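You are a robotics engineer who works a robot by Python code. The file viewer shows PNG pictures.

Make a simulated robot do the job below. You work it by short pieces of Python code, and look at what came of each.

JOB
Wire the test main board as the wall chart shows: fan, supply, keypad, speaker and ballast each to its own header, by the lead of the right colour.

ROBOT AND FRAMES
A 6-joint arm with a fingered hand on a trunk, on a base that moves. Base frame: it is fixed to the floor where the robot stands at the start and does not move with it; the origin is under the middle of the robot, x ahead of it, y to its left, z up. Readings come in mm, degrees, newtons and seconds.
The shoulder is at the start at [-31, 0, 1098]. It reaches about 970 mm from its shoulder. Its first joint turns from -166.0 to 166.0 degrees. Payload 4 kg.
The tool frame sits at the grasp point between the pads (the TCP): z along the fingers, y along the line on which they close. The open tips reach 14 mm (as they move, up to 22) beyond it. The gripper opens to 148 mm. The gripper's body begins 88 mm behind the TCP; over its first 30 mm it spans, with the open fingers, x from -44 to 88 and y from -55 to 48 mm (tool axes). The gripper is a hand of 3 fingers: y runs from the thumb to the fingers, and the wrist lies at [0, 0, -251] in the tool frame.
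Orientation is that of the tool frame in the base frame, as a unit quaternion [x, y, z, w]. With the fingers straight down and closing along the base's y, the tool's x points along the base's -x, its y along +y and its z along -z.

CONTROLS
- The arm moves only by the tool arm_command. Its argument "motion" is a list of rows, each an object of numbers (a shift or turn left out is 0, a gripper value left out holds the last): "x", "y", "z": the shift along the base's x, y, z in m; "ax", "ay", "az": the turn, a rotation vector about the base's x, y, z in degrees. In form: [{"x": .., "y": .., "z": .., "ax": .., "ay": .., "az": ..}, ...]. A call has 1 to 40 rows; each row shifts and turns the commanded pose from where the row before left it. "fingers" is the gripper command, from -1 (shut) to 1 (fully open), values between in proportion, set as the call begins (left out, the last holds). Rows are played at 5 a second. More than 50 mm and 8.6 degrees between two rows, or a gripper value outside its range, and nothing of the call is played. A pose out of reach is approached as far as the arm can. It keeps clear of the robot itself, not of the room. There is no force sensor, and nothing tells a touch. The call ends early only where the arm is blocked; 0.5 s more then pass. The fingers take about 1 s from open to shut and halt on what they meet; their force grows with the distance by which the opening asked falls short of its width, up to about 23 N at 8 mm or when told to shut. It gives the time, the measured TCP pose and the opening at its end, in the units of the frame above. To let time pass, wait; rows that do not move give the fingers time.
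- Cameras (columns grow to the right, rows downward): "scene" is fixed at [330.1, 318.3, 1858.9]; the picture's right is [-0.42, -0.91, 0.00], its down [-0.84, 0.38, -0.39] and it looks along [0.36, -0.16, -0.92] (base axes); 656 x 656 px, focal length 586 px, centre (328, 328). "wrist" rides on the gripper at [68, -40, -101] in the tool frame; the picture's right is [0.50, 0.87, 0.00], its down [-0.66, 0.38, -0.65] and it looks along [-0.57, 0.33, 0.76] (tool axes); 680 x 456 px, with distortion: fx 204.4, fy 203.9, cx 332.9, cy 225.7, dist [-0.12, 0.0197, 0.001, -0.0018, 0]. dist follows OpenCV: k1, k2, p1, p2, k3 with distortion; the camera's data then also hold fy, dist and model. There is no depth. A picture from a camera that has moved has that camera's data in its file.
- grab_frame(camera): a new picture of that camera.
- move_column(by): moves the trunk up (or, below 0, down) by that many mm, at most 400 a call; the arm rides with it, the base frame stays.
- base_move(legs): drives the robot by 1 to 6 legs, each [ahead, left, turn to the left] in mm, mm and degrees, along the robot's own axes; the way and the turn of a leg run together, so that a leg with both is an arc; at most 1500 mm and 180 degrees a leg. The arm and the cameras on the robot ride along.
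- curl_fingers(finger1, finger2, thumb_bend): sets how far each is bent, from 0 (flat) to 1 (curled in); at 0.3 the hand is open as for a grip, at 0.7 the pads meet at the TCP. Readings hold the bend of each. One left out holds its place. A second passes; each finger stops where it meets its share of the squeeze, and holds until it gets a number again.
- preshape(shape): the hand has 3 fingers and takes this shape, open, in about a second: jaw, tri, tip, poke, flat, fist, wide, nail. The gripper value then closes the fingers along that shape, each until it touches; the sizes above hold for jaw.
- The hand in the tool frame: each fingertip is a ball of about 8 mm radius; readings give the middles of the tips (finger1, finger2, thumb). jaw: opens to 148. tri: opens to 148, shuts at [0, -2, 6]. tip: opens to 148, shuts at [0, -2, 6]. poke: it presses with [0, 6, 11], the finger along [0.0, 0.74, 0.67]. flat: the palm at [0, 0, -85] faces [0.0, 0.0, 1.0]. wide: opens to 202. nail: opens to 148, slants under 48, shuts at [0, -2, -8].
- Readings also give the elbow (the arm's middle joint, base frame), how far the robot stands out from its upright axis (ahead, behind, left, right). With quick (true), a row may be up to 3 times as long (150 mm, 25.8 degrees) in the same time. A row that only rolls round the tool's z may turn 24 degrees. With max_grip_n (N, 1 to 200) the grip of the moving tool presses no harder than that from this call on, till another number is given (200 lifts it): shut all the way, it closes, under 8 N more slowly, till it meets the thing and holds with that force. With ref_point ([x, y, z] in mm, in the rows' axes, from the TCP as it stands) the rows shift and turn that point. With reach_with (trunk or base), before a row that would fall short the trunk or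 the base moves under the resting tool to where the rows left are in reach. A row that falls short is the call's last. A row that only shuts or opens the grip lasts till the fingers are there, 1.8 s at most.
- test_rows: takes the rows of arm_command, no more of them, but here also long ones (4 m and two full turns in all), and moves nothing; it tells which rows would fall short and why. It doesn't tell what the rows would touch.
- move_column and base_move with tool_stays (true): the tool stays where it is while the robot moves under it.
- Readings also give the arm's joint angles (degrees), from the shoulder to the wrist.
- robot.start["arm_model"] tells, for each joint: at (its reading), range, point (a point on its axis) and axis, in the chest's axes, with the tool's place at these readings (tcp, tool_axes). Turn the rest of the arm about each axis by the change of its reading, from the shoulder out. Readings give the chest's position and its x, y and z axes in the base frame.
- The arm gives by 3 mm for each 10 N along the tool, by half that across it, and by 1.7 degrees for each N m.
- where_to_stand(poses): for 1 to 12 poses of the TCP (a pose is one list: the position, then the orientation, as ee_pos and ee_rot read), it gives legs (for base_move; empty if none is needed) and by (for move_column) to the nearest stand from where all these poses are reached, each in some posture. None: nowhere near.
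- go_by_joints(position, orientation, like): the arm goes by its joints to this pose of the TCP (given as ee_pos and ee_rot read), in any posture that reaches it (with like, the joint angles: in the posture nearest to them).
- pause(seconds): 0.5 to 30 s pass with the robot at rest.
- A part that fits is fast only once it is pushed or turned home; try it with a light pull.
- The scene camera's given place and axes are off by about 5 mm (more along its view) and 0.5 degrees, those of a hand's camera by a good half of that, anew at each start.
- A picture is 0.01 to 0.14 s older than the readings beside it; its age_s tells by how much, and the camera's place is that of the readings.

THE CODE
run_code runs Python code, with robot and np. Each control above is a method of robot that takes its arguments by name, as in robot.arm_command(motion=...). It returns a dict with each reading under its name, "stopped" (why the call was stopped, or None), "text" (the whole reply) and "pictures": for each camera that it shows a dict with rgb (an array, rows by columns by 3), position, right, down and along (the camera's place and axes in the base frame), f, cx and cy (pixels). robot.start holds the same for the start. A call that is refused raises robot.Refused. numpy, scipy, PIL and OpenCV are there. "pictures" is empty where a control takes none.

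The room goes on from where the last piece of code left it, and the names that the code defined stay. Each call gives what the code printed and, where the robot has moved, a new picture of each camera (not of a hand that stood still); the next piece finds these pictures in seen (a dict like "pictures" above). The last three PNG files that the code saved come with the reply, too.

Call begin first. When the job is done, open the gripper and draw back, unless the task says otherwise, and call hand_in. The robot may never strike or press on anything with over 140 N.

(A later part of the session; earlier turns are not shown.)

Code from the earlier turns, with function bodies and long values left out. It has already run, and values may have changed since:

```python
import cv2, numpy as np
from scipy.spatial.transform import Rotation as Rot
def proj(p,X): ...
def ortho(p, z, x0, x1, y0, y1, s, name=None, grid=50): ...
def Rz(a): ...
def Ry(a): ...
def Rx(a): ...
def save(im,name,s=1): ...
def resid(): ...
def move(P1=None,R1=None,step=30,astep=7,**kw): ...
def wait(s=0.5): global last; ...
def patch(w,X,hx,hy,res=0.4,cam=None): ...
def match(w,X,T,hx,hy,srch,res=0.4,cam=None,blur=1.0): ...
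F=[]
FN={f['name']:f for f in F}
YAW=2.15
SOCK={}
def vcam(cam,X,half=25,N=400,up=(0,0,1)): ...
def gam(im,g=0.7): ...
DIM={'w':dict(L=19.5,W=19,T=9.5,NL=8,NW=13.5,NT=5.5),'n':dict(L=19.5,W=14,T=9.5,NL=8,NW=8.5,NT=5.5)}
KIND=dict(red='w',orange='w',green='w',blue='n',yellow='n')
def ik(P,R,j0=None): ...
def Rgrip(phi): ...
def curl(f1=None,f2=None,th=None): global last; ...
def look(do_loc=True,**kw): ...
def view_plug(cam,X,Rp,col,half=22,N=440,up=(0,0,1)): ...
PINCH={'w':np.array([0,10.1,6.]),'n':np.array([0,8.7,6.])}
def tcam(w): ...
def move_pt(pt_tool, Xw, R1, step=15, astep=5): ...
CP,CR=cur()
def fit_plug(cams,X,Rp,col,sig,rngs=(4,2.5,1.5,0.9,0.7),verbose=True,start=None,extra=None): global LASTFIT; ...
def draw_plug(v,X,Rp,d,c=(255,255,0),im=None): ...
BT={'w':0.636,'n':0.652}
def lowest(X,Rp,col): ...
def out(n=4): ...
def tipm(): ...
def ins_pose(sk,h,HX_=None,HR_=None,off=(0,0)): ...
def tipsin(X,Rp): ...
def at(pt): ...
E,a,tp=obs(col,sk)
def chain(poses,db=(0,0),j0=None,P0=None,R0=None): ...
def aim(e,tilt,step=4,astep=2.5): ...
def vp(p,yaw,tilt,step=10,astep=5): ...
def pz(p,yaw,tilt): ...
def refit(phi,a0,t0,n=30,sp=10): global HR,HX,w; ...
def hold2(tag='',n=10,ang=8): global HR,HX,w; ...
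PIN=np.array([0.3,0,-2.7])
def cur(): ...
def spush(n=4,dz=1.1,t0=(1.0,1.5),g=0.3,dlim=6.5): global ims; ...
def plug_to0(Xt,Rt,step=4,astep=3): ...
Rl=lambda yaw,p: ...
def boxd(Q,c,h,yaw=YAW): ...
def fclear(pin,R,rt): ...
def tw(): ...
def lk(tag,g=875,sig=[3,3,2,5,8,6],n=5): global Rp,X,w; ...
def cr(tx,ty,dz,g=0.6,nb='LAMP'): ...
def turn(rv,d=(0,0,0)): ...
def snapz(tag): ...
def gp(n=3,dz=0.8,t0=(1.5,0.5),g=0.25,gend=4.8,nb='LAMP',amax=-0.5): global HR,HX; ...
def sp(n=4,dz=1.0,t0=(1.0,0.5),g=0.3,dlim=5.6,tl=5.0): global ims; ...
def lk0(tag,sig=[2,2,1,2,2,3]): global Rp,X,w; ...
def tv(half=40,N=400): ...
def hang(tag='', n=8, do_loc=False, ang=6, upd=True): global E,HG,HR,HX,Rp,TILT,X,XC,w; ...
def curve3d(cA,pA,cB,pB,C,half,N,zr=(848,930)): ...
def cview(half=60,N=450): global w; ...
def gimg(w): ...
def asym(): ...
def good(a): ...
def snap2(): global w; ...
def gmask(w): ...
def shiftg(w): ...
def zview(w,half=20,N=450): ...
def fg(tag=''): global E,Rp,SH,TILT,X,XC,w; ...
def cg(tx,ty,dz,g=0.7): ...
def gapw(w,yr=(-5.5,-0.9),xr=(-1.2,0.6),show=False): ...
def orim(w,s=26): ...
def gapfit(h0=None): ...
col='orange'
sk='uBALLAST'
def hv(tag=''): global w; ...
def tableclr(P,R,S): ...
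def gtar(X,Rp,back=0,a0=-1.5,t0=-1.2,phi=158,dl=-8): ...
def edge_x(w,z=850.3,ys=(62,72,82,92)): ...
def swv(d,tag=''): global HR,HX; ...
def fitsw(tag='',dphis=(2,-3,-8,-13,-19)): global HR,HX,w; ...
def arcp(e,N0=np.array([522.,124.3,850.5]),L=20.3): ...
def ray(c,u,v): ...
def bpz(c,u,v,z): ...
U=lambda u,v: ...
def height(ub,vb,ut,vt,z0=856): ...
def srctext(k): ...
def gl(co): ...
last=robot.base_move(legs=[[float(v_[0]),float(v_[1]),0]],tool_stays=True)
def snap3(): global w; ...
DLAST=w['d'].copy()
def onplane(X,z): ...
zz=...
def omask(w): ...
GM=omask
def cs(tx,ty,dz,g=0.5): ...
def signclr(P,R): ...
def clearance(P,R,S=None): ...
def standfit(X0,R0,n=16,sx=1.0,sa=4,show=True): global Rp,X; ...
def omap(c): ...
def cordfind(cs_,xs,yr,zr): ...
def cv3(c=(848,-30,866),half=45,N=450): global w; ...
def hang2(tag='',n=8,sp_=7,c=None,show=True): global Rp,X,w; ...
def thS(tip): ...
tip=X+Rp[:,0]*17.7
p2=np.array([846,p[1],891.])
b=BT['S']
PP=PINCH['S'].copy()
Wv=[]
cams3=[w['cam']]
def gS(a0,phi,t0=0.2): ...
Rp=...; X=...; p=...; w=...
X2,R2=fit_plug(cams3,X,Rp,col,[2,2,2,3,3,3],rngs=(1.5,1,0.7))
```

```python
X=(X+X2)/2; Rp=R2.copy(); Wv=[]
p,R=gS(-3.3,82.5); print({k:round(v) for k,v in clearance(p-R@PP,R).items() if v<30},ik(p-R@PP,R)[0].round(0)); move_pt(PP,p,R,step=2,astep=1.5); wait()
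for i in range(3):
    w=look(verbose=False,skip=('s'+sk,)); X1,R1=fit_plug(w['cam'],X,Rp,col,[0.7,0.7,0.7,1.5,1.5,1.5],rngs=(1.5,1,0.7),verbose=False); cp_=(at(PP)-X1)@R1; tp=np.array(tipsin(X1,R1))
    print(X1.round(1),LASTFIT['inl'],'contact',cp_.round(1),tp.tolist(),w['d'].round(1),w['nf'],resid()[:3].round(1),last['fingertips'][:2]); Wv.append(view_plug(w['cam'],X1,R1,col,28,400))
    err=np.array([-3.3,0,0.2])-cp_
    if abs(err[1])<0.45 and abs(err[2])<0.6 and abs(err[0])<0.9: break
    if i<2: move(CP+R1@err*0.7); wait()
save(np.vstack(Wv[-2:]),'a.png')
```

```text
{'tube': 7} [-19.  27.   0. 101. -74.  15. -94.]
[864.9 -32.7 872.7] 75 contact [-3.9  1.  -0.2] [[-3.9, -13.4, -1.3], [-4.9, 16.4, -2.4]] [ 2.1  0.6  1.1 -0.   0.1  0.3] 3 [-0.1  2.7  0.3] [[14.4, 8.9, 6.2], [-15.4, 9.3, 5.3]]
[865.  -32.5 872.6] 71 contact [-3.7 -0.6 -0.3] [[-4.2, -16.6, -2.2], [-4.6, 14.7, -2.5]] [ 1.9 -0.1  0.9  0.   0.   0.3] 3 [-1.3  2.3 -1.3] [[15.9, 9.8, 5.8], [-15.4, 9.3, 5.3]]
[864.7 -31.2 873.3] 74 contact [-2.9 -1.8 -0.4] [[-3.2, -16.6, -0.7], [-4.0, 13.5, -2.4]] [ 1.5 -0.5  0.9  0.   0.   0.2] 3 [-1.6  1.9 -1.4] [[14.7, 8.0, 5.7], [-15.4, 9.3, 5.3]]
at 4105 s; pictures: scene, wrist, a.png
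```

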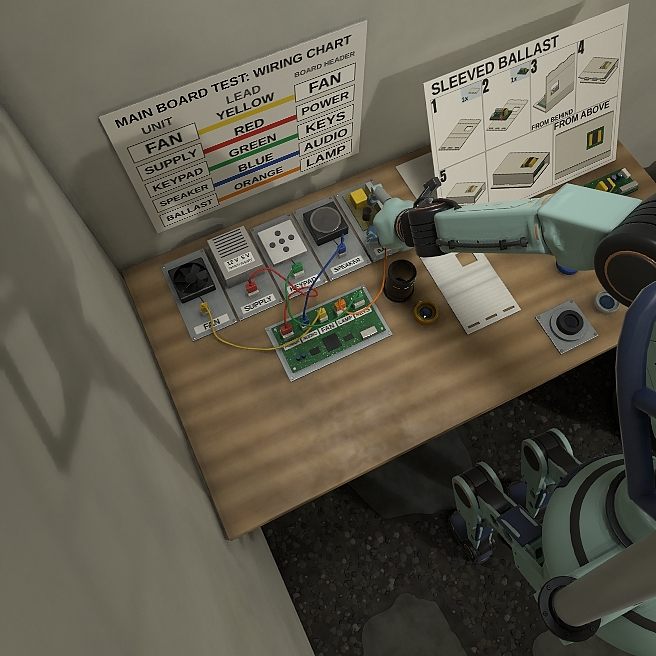

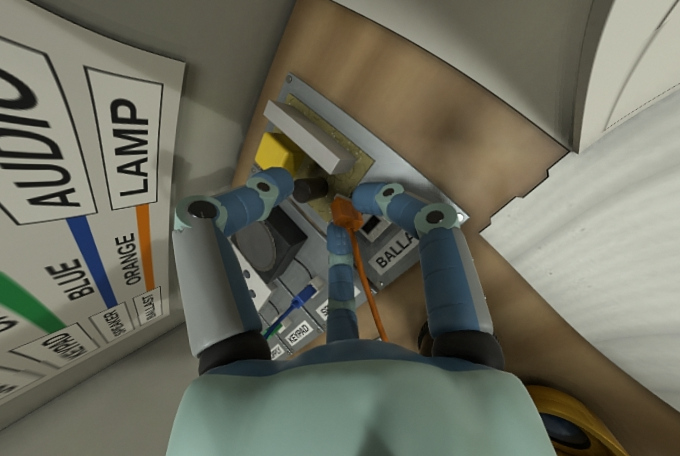

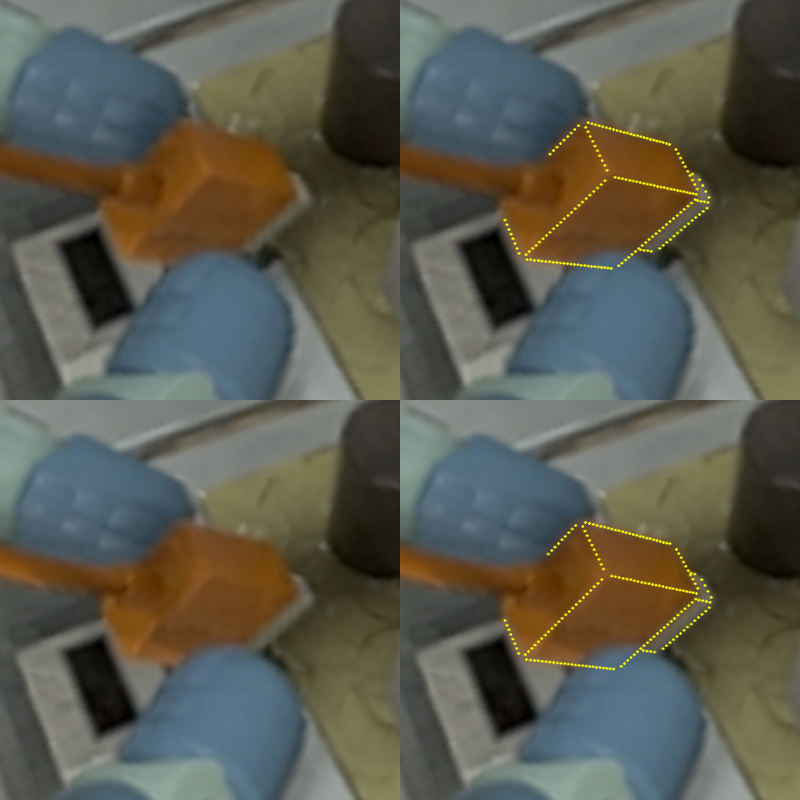

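```python
print('static contact',((at(PP)-X)@Rp).round(1))
move(CP+Rp@[0,0.35,0.5]); wait(); w=look(verbose=False,skip=('s'+sk,)); print('static contact',((at(PP)-X)@Rp).round(1),last['fingertips'][:2])
HX,HR=w['TR'].T@(X-w['TP']),w['TR'].T@Rp
curl(b+0.027,b+0.027); wait(); print(last['fingertips'],last['bend'])
move(CP+[0,0,3],step=1.5); move(CP+[0,0,17],step=4); wait(); print(last['fingertips'],last['bend'])
PP=tipm(); refit(83,-3.3,0,n=20,sp=5); print(HX.round(1),HR.round(2))
```

```text
static contact [-3.6 -0.5 -0. ]
static contact [-3.2  0.4  0.2] [[14.7, 8.0, 5.7], [-15.4, 9.3, 5.3]]
[[10.1, 4.6, 7.3], [-11.5, 4.3, 7.1], [-0.8, -42.2, 4.3]] [0.68, 0.68, 0.48]
[[10.1, 4.6, 7.3], [-11.5, 4.3, 7.1], [-0.8, -42.2, 4.3]] [0.68, 0.68, 0.48]
71 phi 84.9 [[-1.8, -10.9, 0.5], [-1.5, 10.7, 0.1]] [-1.   -0.03 -0.02]
71 phi 85.4 [[-1.6, -10.9, 0.5], [-1.3, 10.7, -0.1]] [-1.   -0.04 -0.02]
71 phi 85.3 [[-1.8, -10.9, 0.5], [-1.3, 10.7, -0.0]] [-1.   -0.03 -0.03]
71 phi 85.5 [[-1.5, -10.8, 0.4], [-1.2, 10.8, -0.2]] [-1.   -0.04 -0.03]
[-0.7  4.5  8.5] [[-0.02 -1.    0.04]
 [-0.08 -0.04 -1.  ]
 [ 1.   -0.03 -0.08]]
at 4110 s; pictures: scene, wrist, a.png
```

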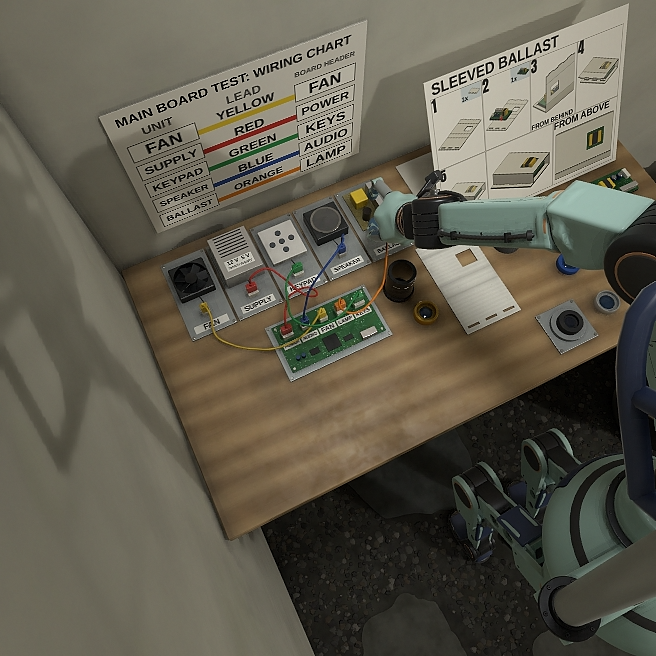

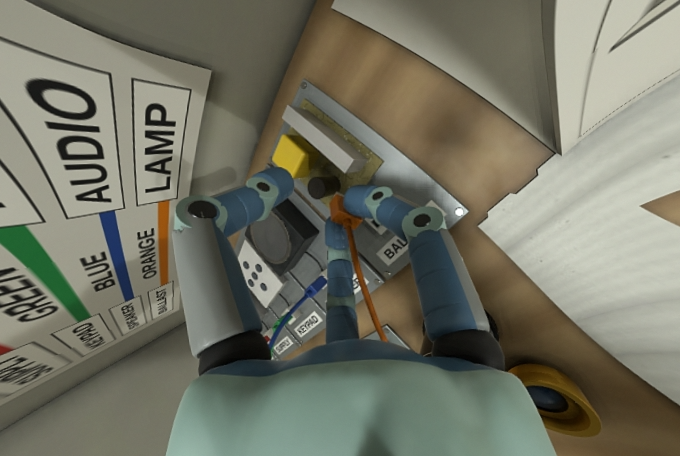

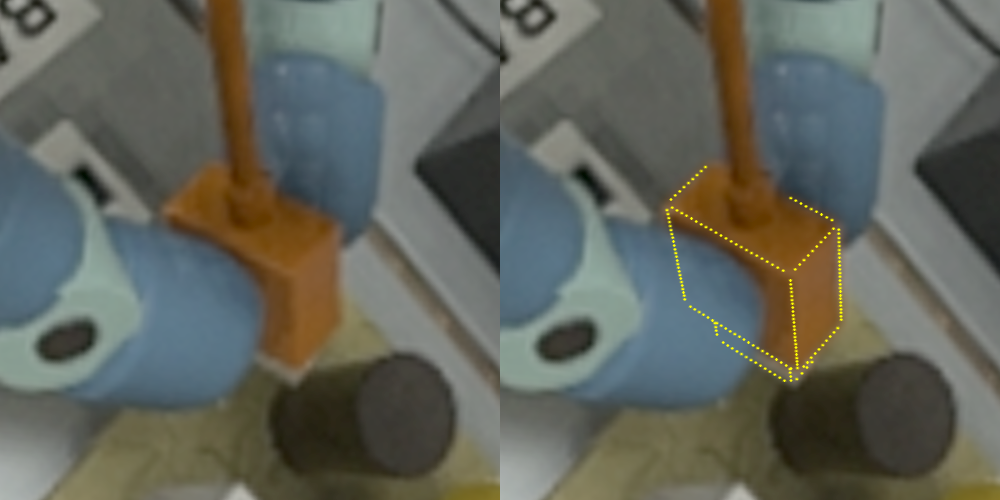

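```python
PIN[:]=(tipm()-HX)@HR; R_IN=Rz(YAW+270)@Ry(90); ims=[];raws=[];Wv=[];Sv=[]; HXf,HRf=HX.copy(),HR.copy()
way=[((860,-26,905),360,16),((852,-18,915),345,2),((850,-18,915),310,-3),((848,-28,912),273,-5)]
chain([(str(a),pz(*a)) for a in way]+[('in',ins_pose(sk,-7))])
for i,a in enumerate(way):
    vp(*a,step=4,astep=4); wait()
    if i>0: hold2(str(a),n=4,ang=2); Wv.append(w['rgb'])
out(3); s=robot.grab_frame(camera='scene')['pictures']['scene']; save(gam(vcam(s,[800,20,920],130,600,(1,0,0))['rgb'],0.8),'b.png')
```

```text
((860, -26, 905), 360, 16) [ -17.   32.    0.   77.  -11.   46. -156.] e0.0 sign 28
((852, -18, 915), 345, 2) [ -16.   40.    0.   58.   -4.   70. -147.] e0.0 sign 27
((850, -18, 915), 310, -3) [ -15.   42.    0.   54.    0.   74. -115.] e0.0 tube 52
((848, -28, 912), 273, -5) [-13.  39.   0.  62.   3.  68. -81.] e0.0 sign 30
in             [-12.  42.   0.  62.   3.  67. -83.] e0.0 sign 27
((852, -18, 915), 345, 2) phi 85.9 w [-1.   -0.01 -0.02] tips [[-1.6, -10.6, -0.0], [-2.5, 10.6, -0.1]] inl 79 X [852.2 -18.3 914.2] [-4.4 83.8 10.8] [[10.1, 4.6, 7.3], [-11.1, 4.6, 6.0]] d [ 1.5 -1.  -0.4]
((850, -18, 915), 310, -3) phi 86.0 w [-1.    0.05 -0.01] tips [[-1.8, -10.6, -0.6], [-2.9, 10.6, 0.5]] inl 73 X [849.2 -17.4 914.1] [-16.2  88.9  31.1] [[10.1, 4.6, 7.3], [-11.1, 4.6, 6.0]] d [ 0.9 -0.3  0.5]
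((848, -28, 912), 273, -5) phi 84.4 w [-1.   -0.05 -0.03] tips [[-0.7, -10.2, -0.1], [-1.4, 11.0, -1.0]] inl 72 X [846.2 -28.9 912.1] [-22.6  88.3  67. ] [[10.1, 4.6, 7.3], [-11.1, 4.6, 6.0]] d [-0.3 -0.8  1.1]
at 4120 s; pictures: scene, wrist, a.png, b.png
```

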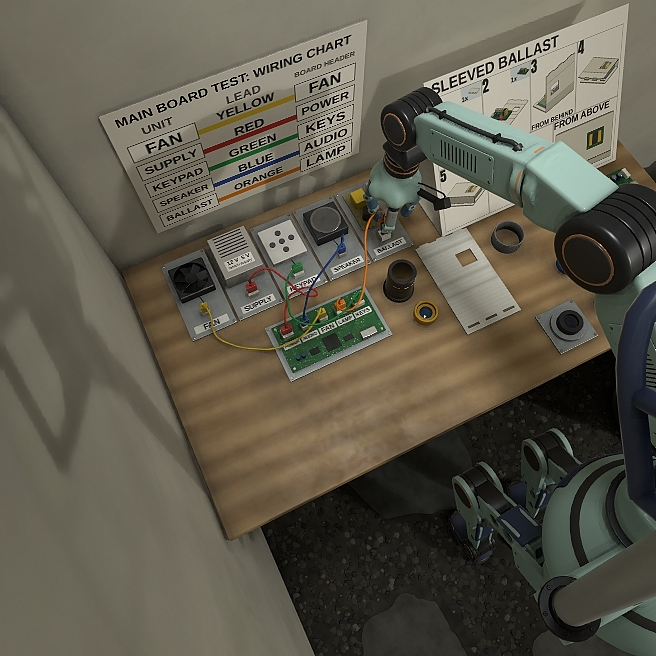

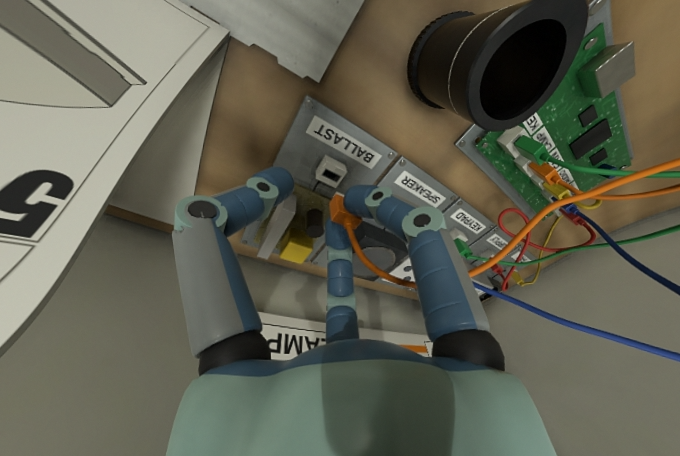

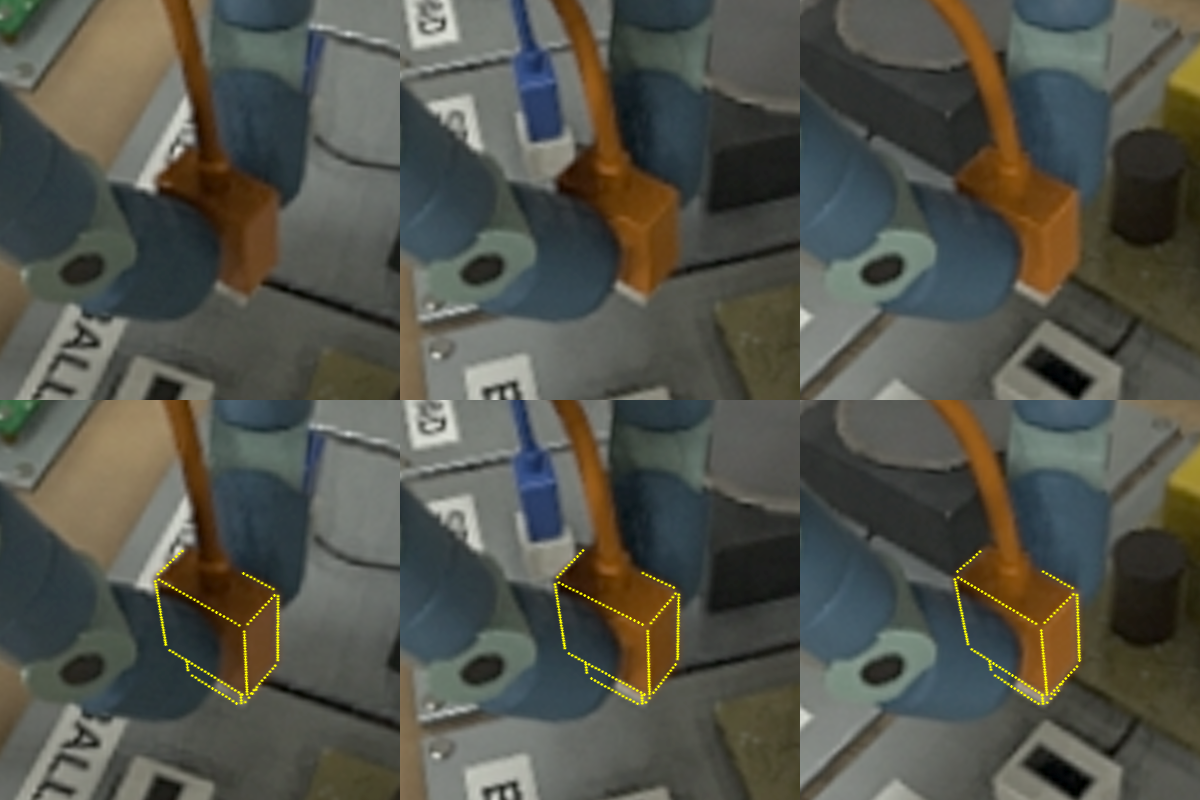

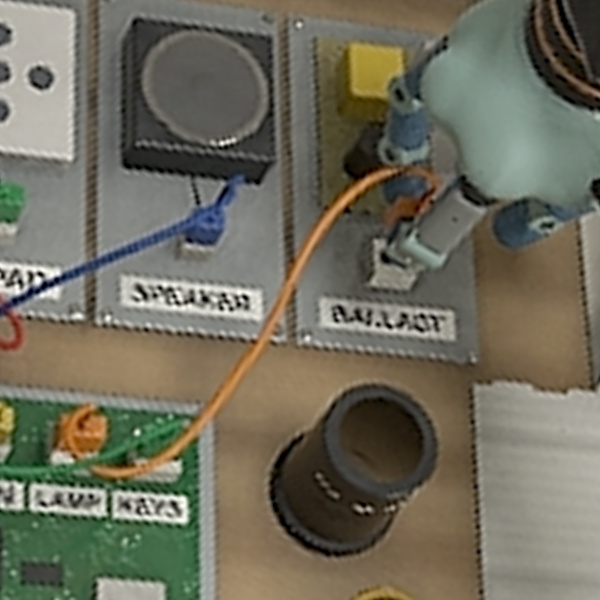

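```python
import datetime
for k,v in zz.items(): print(k, {a:(np.round(b,1).tolist() if isinstance(b,(np.ndarray,list,tuple)) and np.size(b)<7 else (b if np.isscalar(b) else type(b))) for a,b in FN[k].items()} if k in FN else None)
print([k for k in FN if not FN[k].get('off')])
```

```text
b_ST {'name': 'b_ST', 'X': [823.0, -59.0, 852.8], 'hx': 7, 'hy': 9, 'T': <class 'numpy.ndarray'>, 'off': True}
b_pcbR {'name': 'b_pcbR', 'X': [876.4, -66.6, 860.0], 'hx': 6, 'hy': 6, 'T': <class 'numpy.ndarray'>, 'off': False}
b_pcbL {'name': 'b_pcbL', 'X': [874.9, -3.8, 859.5], 'hx': 6, 'hy': 6, 'T': <class 'numpy.ndarray'>, 'off': False}
b_scrR {'name': 'b_scrR', 'X': [978.1, -70.6, 853.5], 'hx': 7, 'hy': 7, 'T': <class 'numpy.ndarray'>, 'off': False}
b_scrL {'name': 'b_scrL', 'X': [974.6, 15.6, 853.5], 'hx': 6, 'hy': 13, 'T': <class 'numpy.ndarray'>, 'off': False}
b_card {'name': 'b_card', 'X': [797.4, -80.9, 851.3], 'hx': 7, 'hy': 9, 'T': <class 'numpy.ndarray'>, 'off': False}
b_card2 {'name': 'b_card2', 'X': [799.4, -108.1, 851.3], 'hx': 6, 'hy': 9, 'T': <class 'numpy.ndarray'>, 'off': False}
b_plate {'name': 'b_plate', 'X': [810.6, -78.0, 853.2], 'hx': 6, 'hy': 6, 'T': <class 'numpy.ndarray'>, 'off': False}
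b_sink {'name': 'b_sink', 'X': [885.5, -53.9, 884.0], 'hx': 5, 'hy': 8, 'T': <class 'numpy.ndarray'>, 'off': False}
b_yel {'name': 'b_yel', 'X': [924.7, -33.7, 879.5], 'hx': 6, 'hy': 6, 'T': <class 'numpy.ndarray'>, 'off': False}
['POWER', 'AUDIO', 'FAN', 'LAMP', 'KEYS', 'uSUPPLY', 'uKEYPAD', 'uSPEAKER', 'uFAN', 'uBALLAST', 'suBALLAST', 'b_pcbR', 'b_pcbL', 'b_scrR', 'b_scrL', 'b_card', 'b_card2', 'b_plate', 'b_sink', 'b_yel']
at 4120 s; pictures: none, as the robot has not moved
```

```python
for nm in ('b_pcbR','b_pcbL'): FN[nm]['off']=True
Y0=None; Z=[]; fg('a'); VW=[w]
for nm in list(zz)+['uBALLAST','uSPEAKER','s'+sk]:
    f=FN[nm]; mm=match(w,f['X'],f['T'],f['hx'],f['hy'],3); print(nm,f['X'].round(1),None if mm is None else (round(float(mm[1]),2),mm[2][:2].round(2)),'bad %.2f'%patch(w,f['X'],f['hx'],f['hy'])[1].mean())
print(w['d'].round(2), signclr(w['TP'],w['TR']))
save(cv2.resize(gam(w['rgb'],0.75),None,fx=2,fy=2,interpolation=cv2.INTER_CUBIC),'a.png'); save(zview(w,36,600),'b.png')
```

```text
a E [-0.6   5.97 28.13] tilt [-0.6 -1.5 -1.8] shift [0. 0. 0. 0.] d [-0.3 -0.8  1.1] 7 [[10.1, 4.6, 7.3], [-11.1, 4.6, 6.0]]
b_ST [823.  -59.  852.8] (0.9, array([-0.21, -0.24])) bad 0.00
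b_pcbR [876.4 -66.6 860. ] None bad 0.99
b_pcbL [874.9  -3.8 859.5] None bad 0.11
b_scrR [978.1 -70.6 853.5] None bad 0.00
b_scrL [974.6  15.6 853.5] None bad 0.00
b_card [797.4 -80.9 851.3] (0.98, array([0.07, 0.02])) bad 0.00
b_card2 [ 799.4 -108.1  851.3] (0.98, array([-0.03,  0.03])) bad 0.00
b_plate [810.6 -78.  853.2] (0.87, array([-1.19, -0.04])) bad 0.00
b_sink [885.5 -53.9 884. ] (0.54, array([-2.3 , -0.36])) bad 0.00
b_yel [924.7 -33.7 879.5] (0.95, array([ 1.11, -0.3 ])) bad 0.00
uBALLAST [822.9 -36.3 852.8] (0.77, array([-0.13, -0.  ])) bad 0.00
uSPEAKER [820.5  64.8 852.9] (0.9, array([-0.05, -0.26])) bad 0.00
suBALLAST [847.5 -35.1 866.3] (0.99, array([-0.11, -0.07])) bad 0.00
[-0.31 -0.8   1.1  -0.07  0.08  0.17] 95.3
at 4120 s; pictures: a.png, b.png
```

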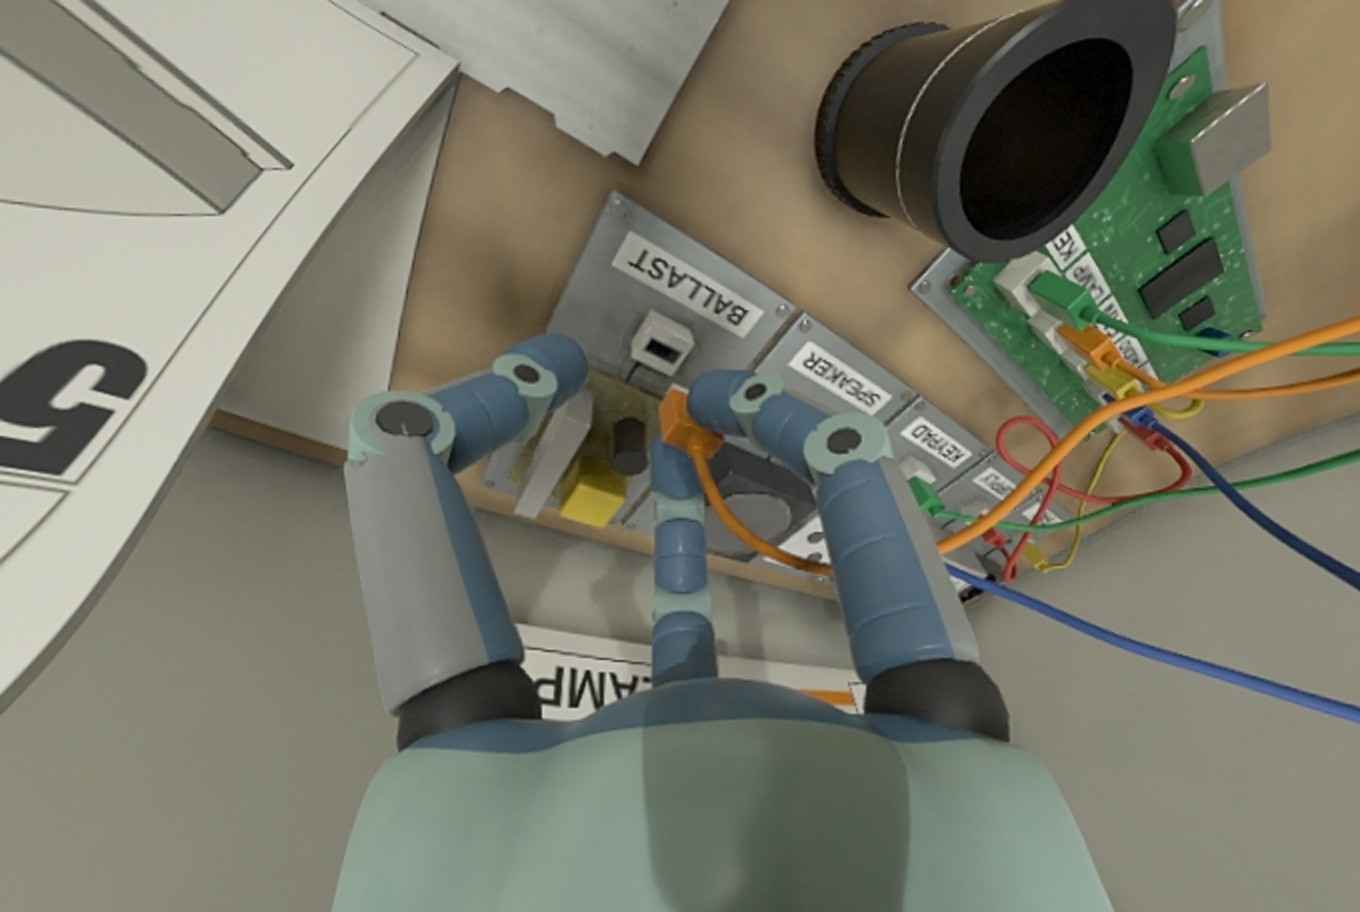

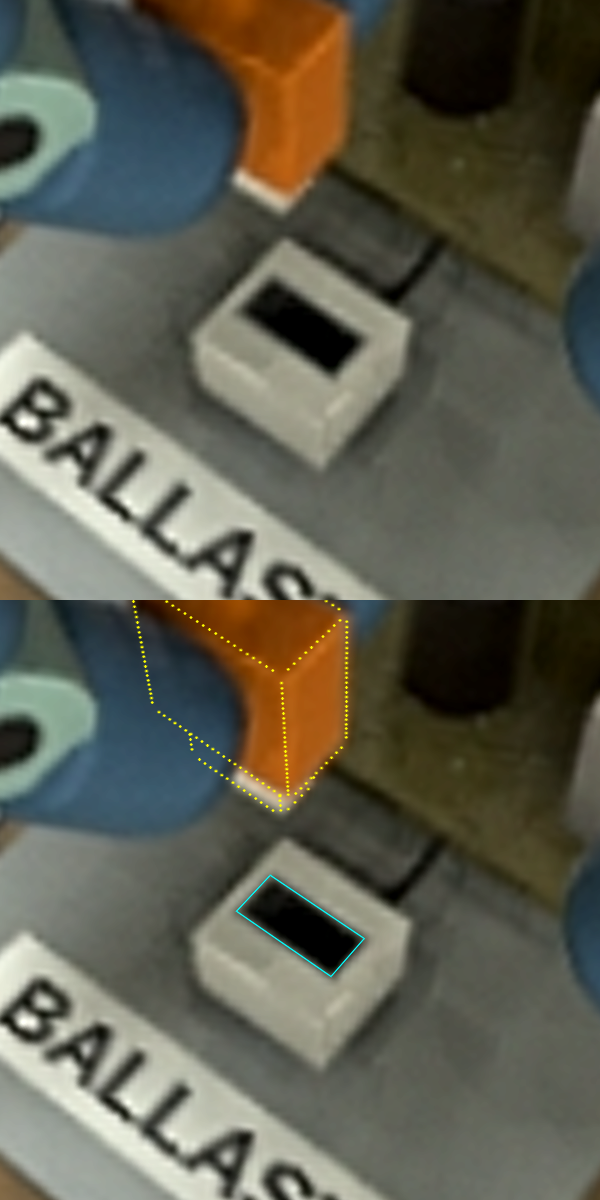

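```python
for nm in ('b_plate','b_sink','b_yel','b_scrR','b_scrL'): FN[nm]['off']=True
FN['b_ST']['off']=False
Z=[]
aim((0,0,24),(0,0,0),step=3,astep=1.5); fg('b'); VW.append(w)
# refresh label template from this view
for nm in ('uBALLAST',):
    f=FN[nm]; print(nm,match(w,f['X'],f['T'],f['hx'],f['hy'],2))
f=FN['s'+sk]; print('sock',match(w,f['X'],f['T'],f['hx'],f['hy'],3))
aim((0,0,17),(0,0,0),step=3,astep=1.5); fg('c'); VW.append(w)
aim((0,0,11),(0,0,0),step=3,astep=1.5); fg('d'); VW.append(w)
mt=tipm(); tcs=[tcam(v) for v in VW]
for sg in (3,0.6,0.2):
    X2,R2=fit_plug(tcs,HX,HR,col,[2,2,2,4,5,4],rngs=(1.5,1,0.7,0.6),extra=lambda X,R:[((mt-X)@R[:,1])/sg])
    X,Rp=at(X2),w['TR']@R2; N=X+Rp[:,0]*17.68; print(sg,(Rz(-YAW)@(N-SOCK[sk])).round(2),Rot.from_matrix(Rp@R_IN.T).as_rotvec(degrees=True).round(1),tipsin(X,Rp))
v=vcam(tcam(w),[0,7,8],20,500,(0,0,-1)); v['rgb']=gam(v['rgb'],0.65); save(np.hstack([v['rgb'].copy(),draw_plug(v,X2,R2,DIM['S'])]),'b.png')
save(np.hstack(Z),'a.png'); save(orim(w),'c.png')
```

```text
b E [-0.4  -0.41 23.46] tilt [-0.  -0.1 -0.2] shift [0. 0. 0. 0.] d [-0.7 -1.2  0.6] 7 [[10.1, 4.6, 7.3], [-11.1, 4.6, 6.0]]
uBALLAST (array([351.73, 150.99]), np.float32(0.7779602), array([-0.03,  0.11,  0.  ]))
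sock (array([337.73, 181.79]), np.float32(0.98197156), array([0.13, 0.22, 0.  ]))
c E [ 0.13  0.47 17.26] tilt [ 0.   0.  -0.2] shift [0. 0. 0. 0.] d [-0.7 -0.7  0.8] 7 [[10.1, 4.6, 7.3], [-11.1, 4.6, 6.0]]
d E [ 0.6   0.26 10.06] tilt [ 0.  -0.   0.3] shift [0. 0. 0. 0.] d [-0.  -0.5 -0.1] 5 [[10.1, 4.6, 7.3], [-11.1, 4.6, 6.0]]
plug fit [ 0.23  0.21 -0.1   0.51  0.13 -0.2 ] n 320 inl 284 med px 0.16
3 [0.75 0.4  9.83] [ 0.1  0.2 -0.2] [[-0.9, -10.4, 0.1], [-1.7, 10.8, -1.0]]
plug fit [ 0.3   0.25 -0.13  0.53  0.12 -0.23] n 321 inl 284 med px 0.17
0.6 [0.78 0.43 9.76] [ 0.1  0.2 -0.2] [[-1.0, -10.5, 0.1], [-1.7, 10.7, -1.0]]
plug fit [ 0.45  0.34 -0.21  0.53  0.08 -0.26] n 319 inl 285 med px 0.16
0.2 [0.86 0.49 9.61] [ 0.1  0.3 -0.3] [[-1.1, -10.6, 0.2], [-1.9, 10.6, -0.9]]
at 4124 s; pictures: scene, wrist, b.png, a.png, c.png
```

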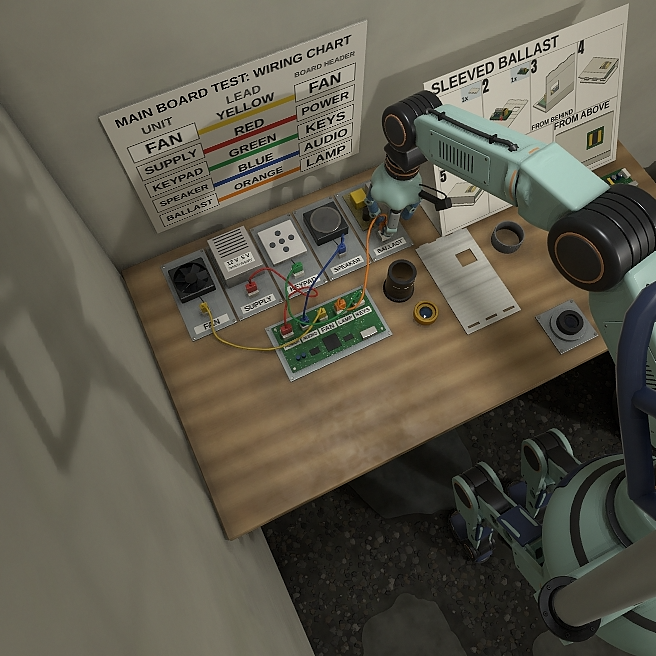

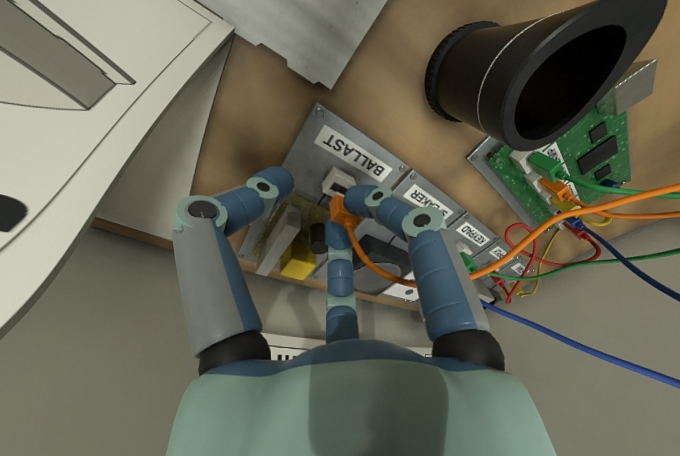

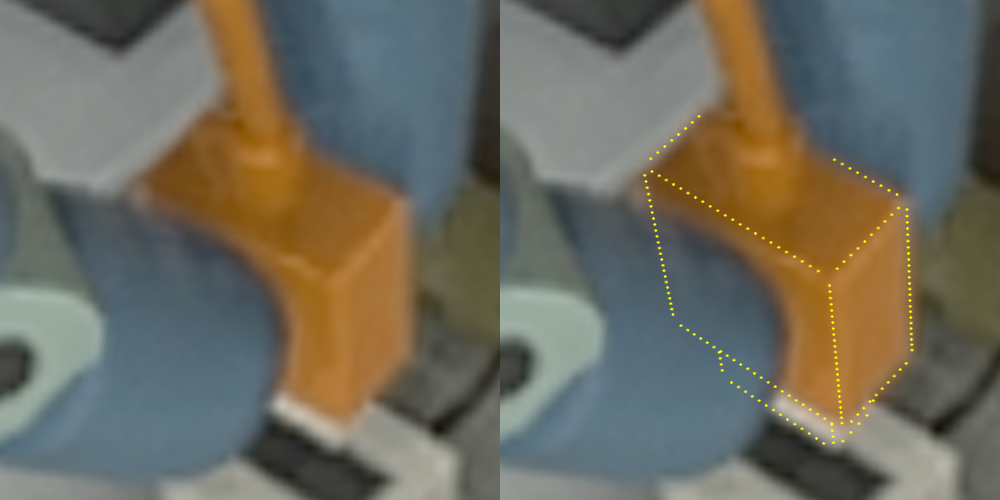

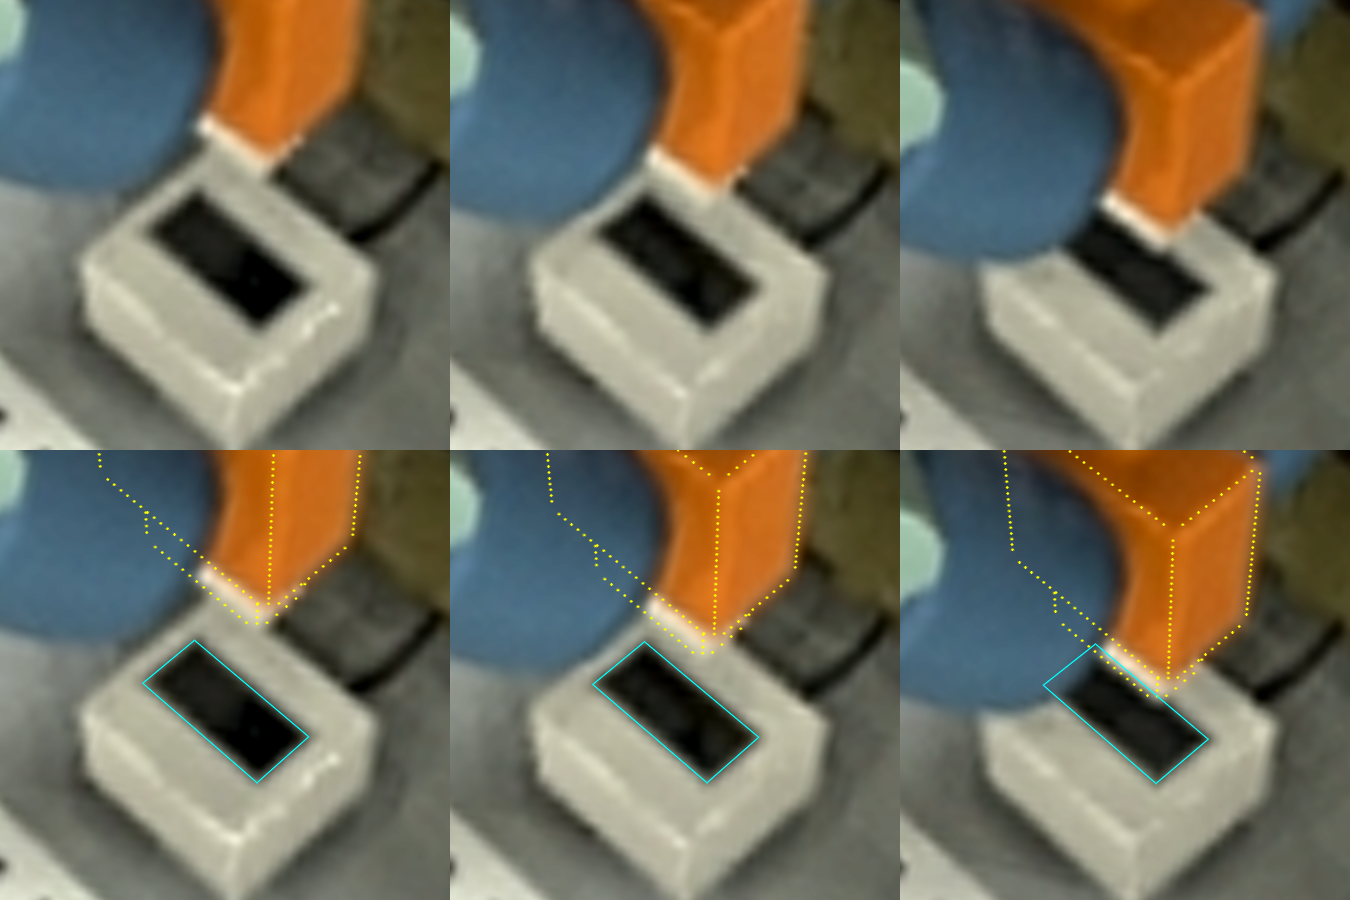

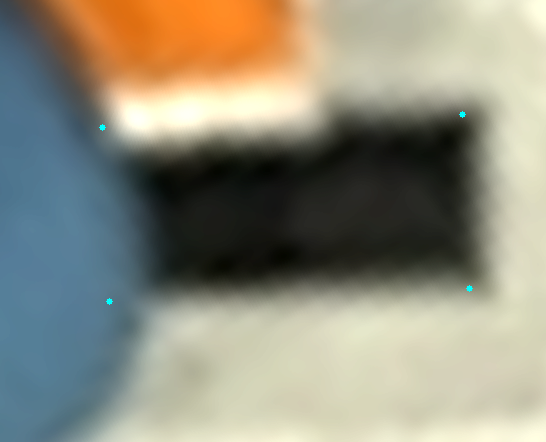

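```python
for v in VW:
    print('view',v['d'].round(2),v['nf'])
    for f in F:
        if f.get('off'): continue
        vv=v['cam']['position']-f['X']; D=np.linalg.norm(vv)
        if D>(330 if f['hy']>5 else 230) or vv[2]/D<0.3: continue
        mm=match(v,f['X'],f['T'],f['hx'],f['hy'],2)
        if mm: print('   ',f['name'],round(float(mm[1]),2),mm[2][:2].round(2),(mm[0]-proj(v['cam'],f['X'][None])[0]).round(2))
save(np.hstack([orim(v) for v in VW[:3]]),'a.png')
o=ortho(VW[2]['cam'],852.8,740,900,-130,110,5,grid=0); save(gam(o,0.7),'b.png')
```

```text
view [-0.31 -0.8   1.1  -0.07  0.08  0.17] 7
    AUDIO 0.65 [-0.64  1.63] [0.89 0.29]
    FAN 0.52 [-0.62  0.88] [ 0.79 -0.01]
    LAMP 0.64 [-0.82  0.69] [ 1.01 -0.26]
    KEYS 0.15 [-0.58  1.09] [1.04 0.24]
    uKEYPAD 0.91 [0.05 0.17] [0.03 0.07]
    uSPEAKER 0.9 [-0.05 -0.26] [-0.12 -0.14]
    uBALLAST 0.77 [-0.13 -0.  ] [ 0.09 -0.13]
    suBALLAST 0.99 [-0.11 -0.07] [ 0.01 -0.14]
    a101 0.91 [-0.03 -0.27] [-0.14 -0.13]
    a102 0.95 [-0.06  0.19] [0.16 0.04]
    a107 0.91 [-0.23  0.2 ] [ 0.29 -0.07]
    b_ST 0.9 [-0.21 -0.24] [-0.12 -0.39]
    b_card 0.98 [0.07 0.02] [-0.03  0.11]
    b_card2 0.98 [-0.03  0.03] [ 0.06 -0.03]
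view [-0.75 -1.22  0.56 -0.1  -0.   -0.05] 7
    FAN 0.46 [-0.59 -0.1 ] [ 0.49 -0.45]
    LAMP 0.58 [-0.7   0.21] [ 0.7  -0.42]
    KEYS 0.07 [-0.65  0.49] [ 0.81 -0.24]
    uKEYPAD 0.89 [0.02 0.05] [0.   0.03]
    uSPEAKER 0.83 [ 0.02 -0.11] [-0.08 -0.03]
    uBALLAST 0.78 [-0.03  0.11] [0.12 0.04]
    suBALLAST 0.98 [0.13 0.22] [0.12 0.23]
    a102 0.96 [-0.04  0.34] [0.23 0.13]
    a107 0.91 [-0.23  0.38] [0.38 0.  ]
    b_ST 0.92 [-0.08 -0.03] [ 0.02 -0.11]
    b_card 0.95 [0.07 0.01] [-0.04  0.1 ]
    b_card2 0.98 [-0. -0.] [-0.01 -0.01]
view [-0.65 -0.75  0.82 -0.09  0.   -0.27] 7
    FAN 0.46 [-0.66  0.16] [ 0.63 -0.39]
    LAMP 0.55 [-0.75  0.4 ] [ 0.82 -0.36]
    KEYS 0.03 [-0.68  0.51] [ 0.87 -0.26]
    uKEYPAD 0.89 [-0.03  0.  ] [ 0.02 -0.01]
    uSPEAKER 0.79 [ 0.01 -0.25] [-0.15 -0.09]
    uBALLAST 0.79 [-0.05  0.07] [ 0.1  -0.01]
    suBALLAST 0.98 [0.13 0.26] [0.16 0.26]
    a101 0.89 [ 0.   -0.22] [-0.13 -0.09]
    a102 0.96 [0.01 0.26] [0.15 0.12]
    a107 0.94 [-0.17  0.42] [0.37 0.06]
    b_ST 0.92 [-0.1  -0.06] [ 0.   -0.15]
    b_card 0.95 [0.08 0.01] [-0.05  0.12]
    b_card2 0.98 [0.   0.01] [0.   0.01]
view [-0.05 -0.47 -0.12 -0.08 -0.01  0.01] 5
    AUDIO 0.59 [-0.57  1.46] [0.71 0.25]
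    FAN 0.39 [-0.71 -0.04] [ 0.65 -0.52]
    LAMP 0.5 [-0.71  0.35] [ 0.79 -0.36]
    uKEYPAD 0.89 [ 0.02 -0.01] [-0.02  0.01]
    uSPEAKER 0.67 [ 0.02 -0.23] [-0.14 -0.08]
    uBALLAST 0.78 [-0.04  0.07] [0.11 0.  ]
    a101 0.76 [-0.13 -0.06] [ 0.07 -0.11]
    a102 0.96 [-0.01  0.28] [0.17 0.12]
    a107 0.78 [-1.08  0.15] [ 0.91 -0.67]
    b_ST 0.93 [-0.09 -0.05] [ 0.01 -0.14]
    b_card 0.95 [0.07 0.03] [-0.01  0.12]
    b_card2 0.97 [-0.   -0.01] [-0.01 -0.01]
at 4124 s; pictures: a.png, b.png
```

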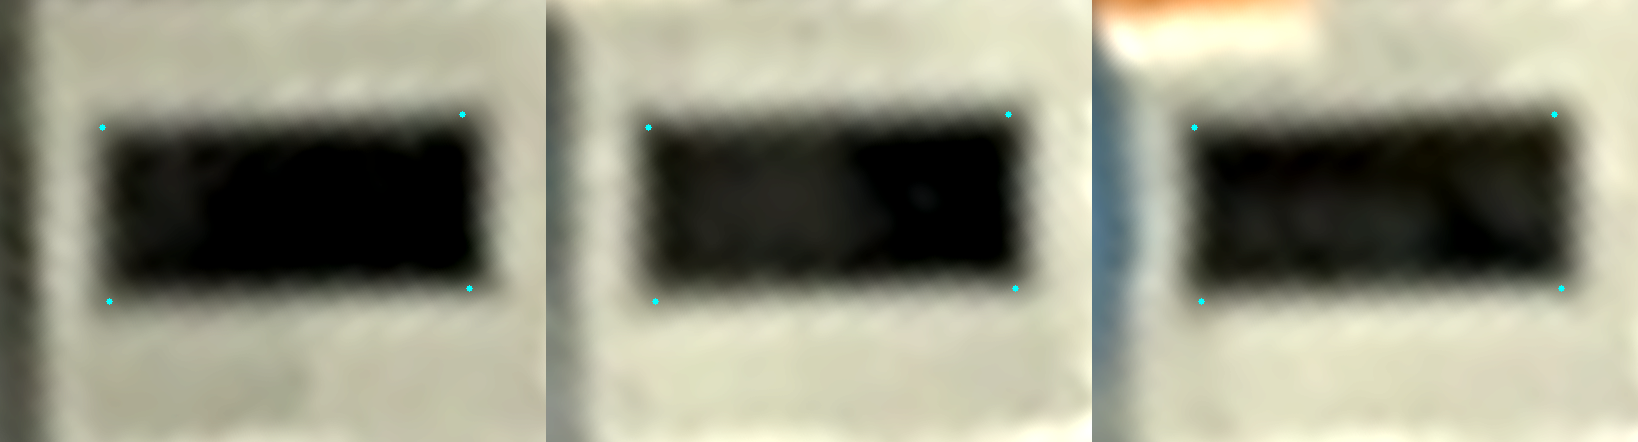

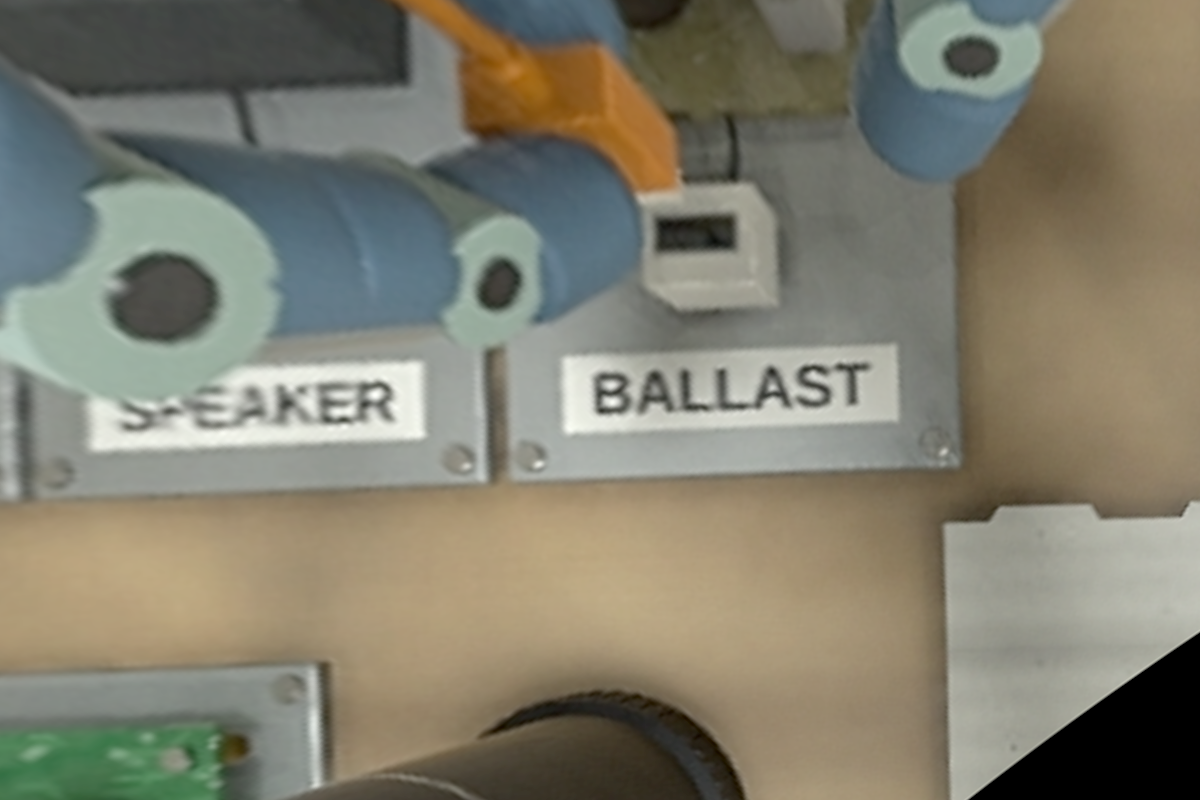

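```python
HX,HR=X2,R2; PIN[:]=(mt-HX)@HR
# refresh the templates that stay visible, from this kind of view
for nm in ('b_ST','b_card','b_card2','uBALLAST'):
    f=FN[nm]; T,bad=patch(VW[2],f['X'],f['hx'],f['hy'])
    if nm=='uBALLAST':
        g_=dict(name='b_lab',X=f['X'].copy(),hx=f['hx'],hy=f['hy'],T=T,off=False); F.append(g_); FN['b_lab']=g_
    elif bad.mean()<=0.01: f['T']=T
for nm,Xl,hx,hy in (('b_s1',[808.8,3.6,852.9],7,7.2),('b_s2',[808.5,18.5,852.9],6,6),('b_s3',[811.5,-77,852.9],7,7)):
    T,bad=patch(VW[2],np.array(Xl,float),hx,hy); print(nm,bad.mean())
    if bad.mean()<=0.01: g_=dict(name=nm,X=np.array(Xl,float),hx=hx,hy=hy,T=T,off=False); F.append(g_); FN[nm]=g_
Z=[];O=[];WS=[]; fg('d2'); Y0=GM(w); BOX=[(140,215,290,360),(290,365,240,330)]
vis=np.clip((Y0-0.15)*800,0,255).astype(np.uint8); vis=cv2.cvtColor(vis,cv2.COLOR_GRAY2RGB)
for r0,r1,c0,c1 in BOX: cv2.rectangle(vis,(c0,r0),(c1,r1),(255,0,0),1)
aim((0,-0.3,6),(0,0,0),step=1.5,astep=1); fg('e'); O.append(orim(w)); WS.append(w)
cg(0,-0.3,4.0-E[2],0.7); O.append(orim(w)); WS.append(w)
save(np.hstack(Z),'a.png'); save(np.hstack(O),'b.png'); save(vis,'c.png')
```

```text
b_s1 0.0
b_s2 0.0
b_s3 0.0
d2 E [0.9  0.52 9.48] tilt [ 0.1  0.3 -0.2] shift [0. 0. 0. 0.] d [-0.  -0.5 -0.2] 9 [[10.1, 4.6, 7.3], [-11.1, 4.6, 6.0]]
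e E [ 0.05 -1.04  6.07] tilt [ 0.1  0.  -0.2] shift [0. 0. 0. 0.] d [ 0.  -1.2 -0.2] 9 [[10.1, 4.6, 7.3], [-11.1, 4.6, 6.0]]
cr E [-0.87 -0.6   4.1 ] tilt [ 0.1  0.  -0.3] shift [ 0.   0.  -0.1  0. ] d [-0.8 -1.3 -0.1] 9 [[10.1, 4.6, 7.3], [-11.1, 4.6, 6.0]]
at 4126 s; pictures: scene, wrist, a.png, b.png, c.png
```

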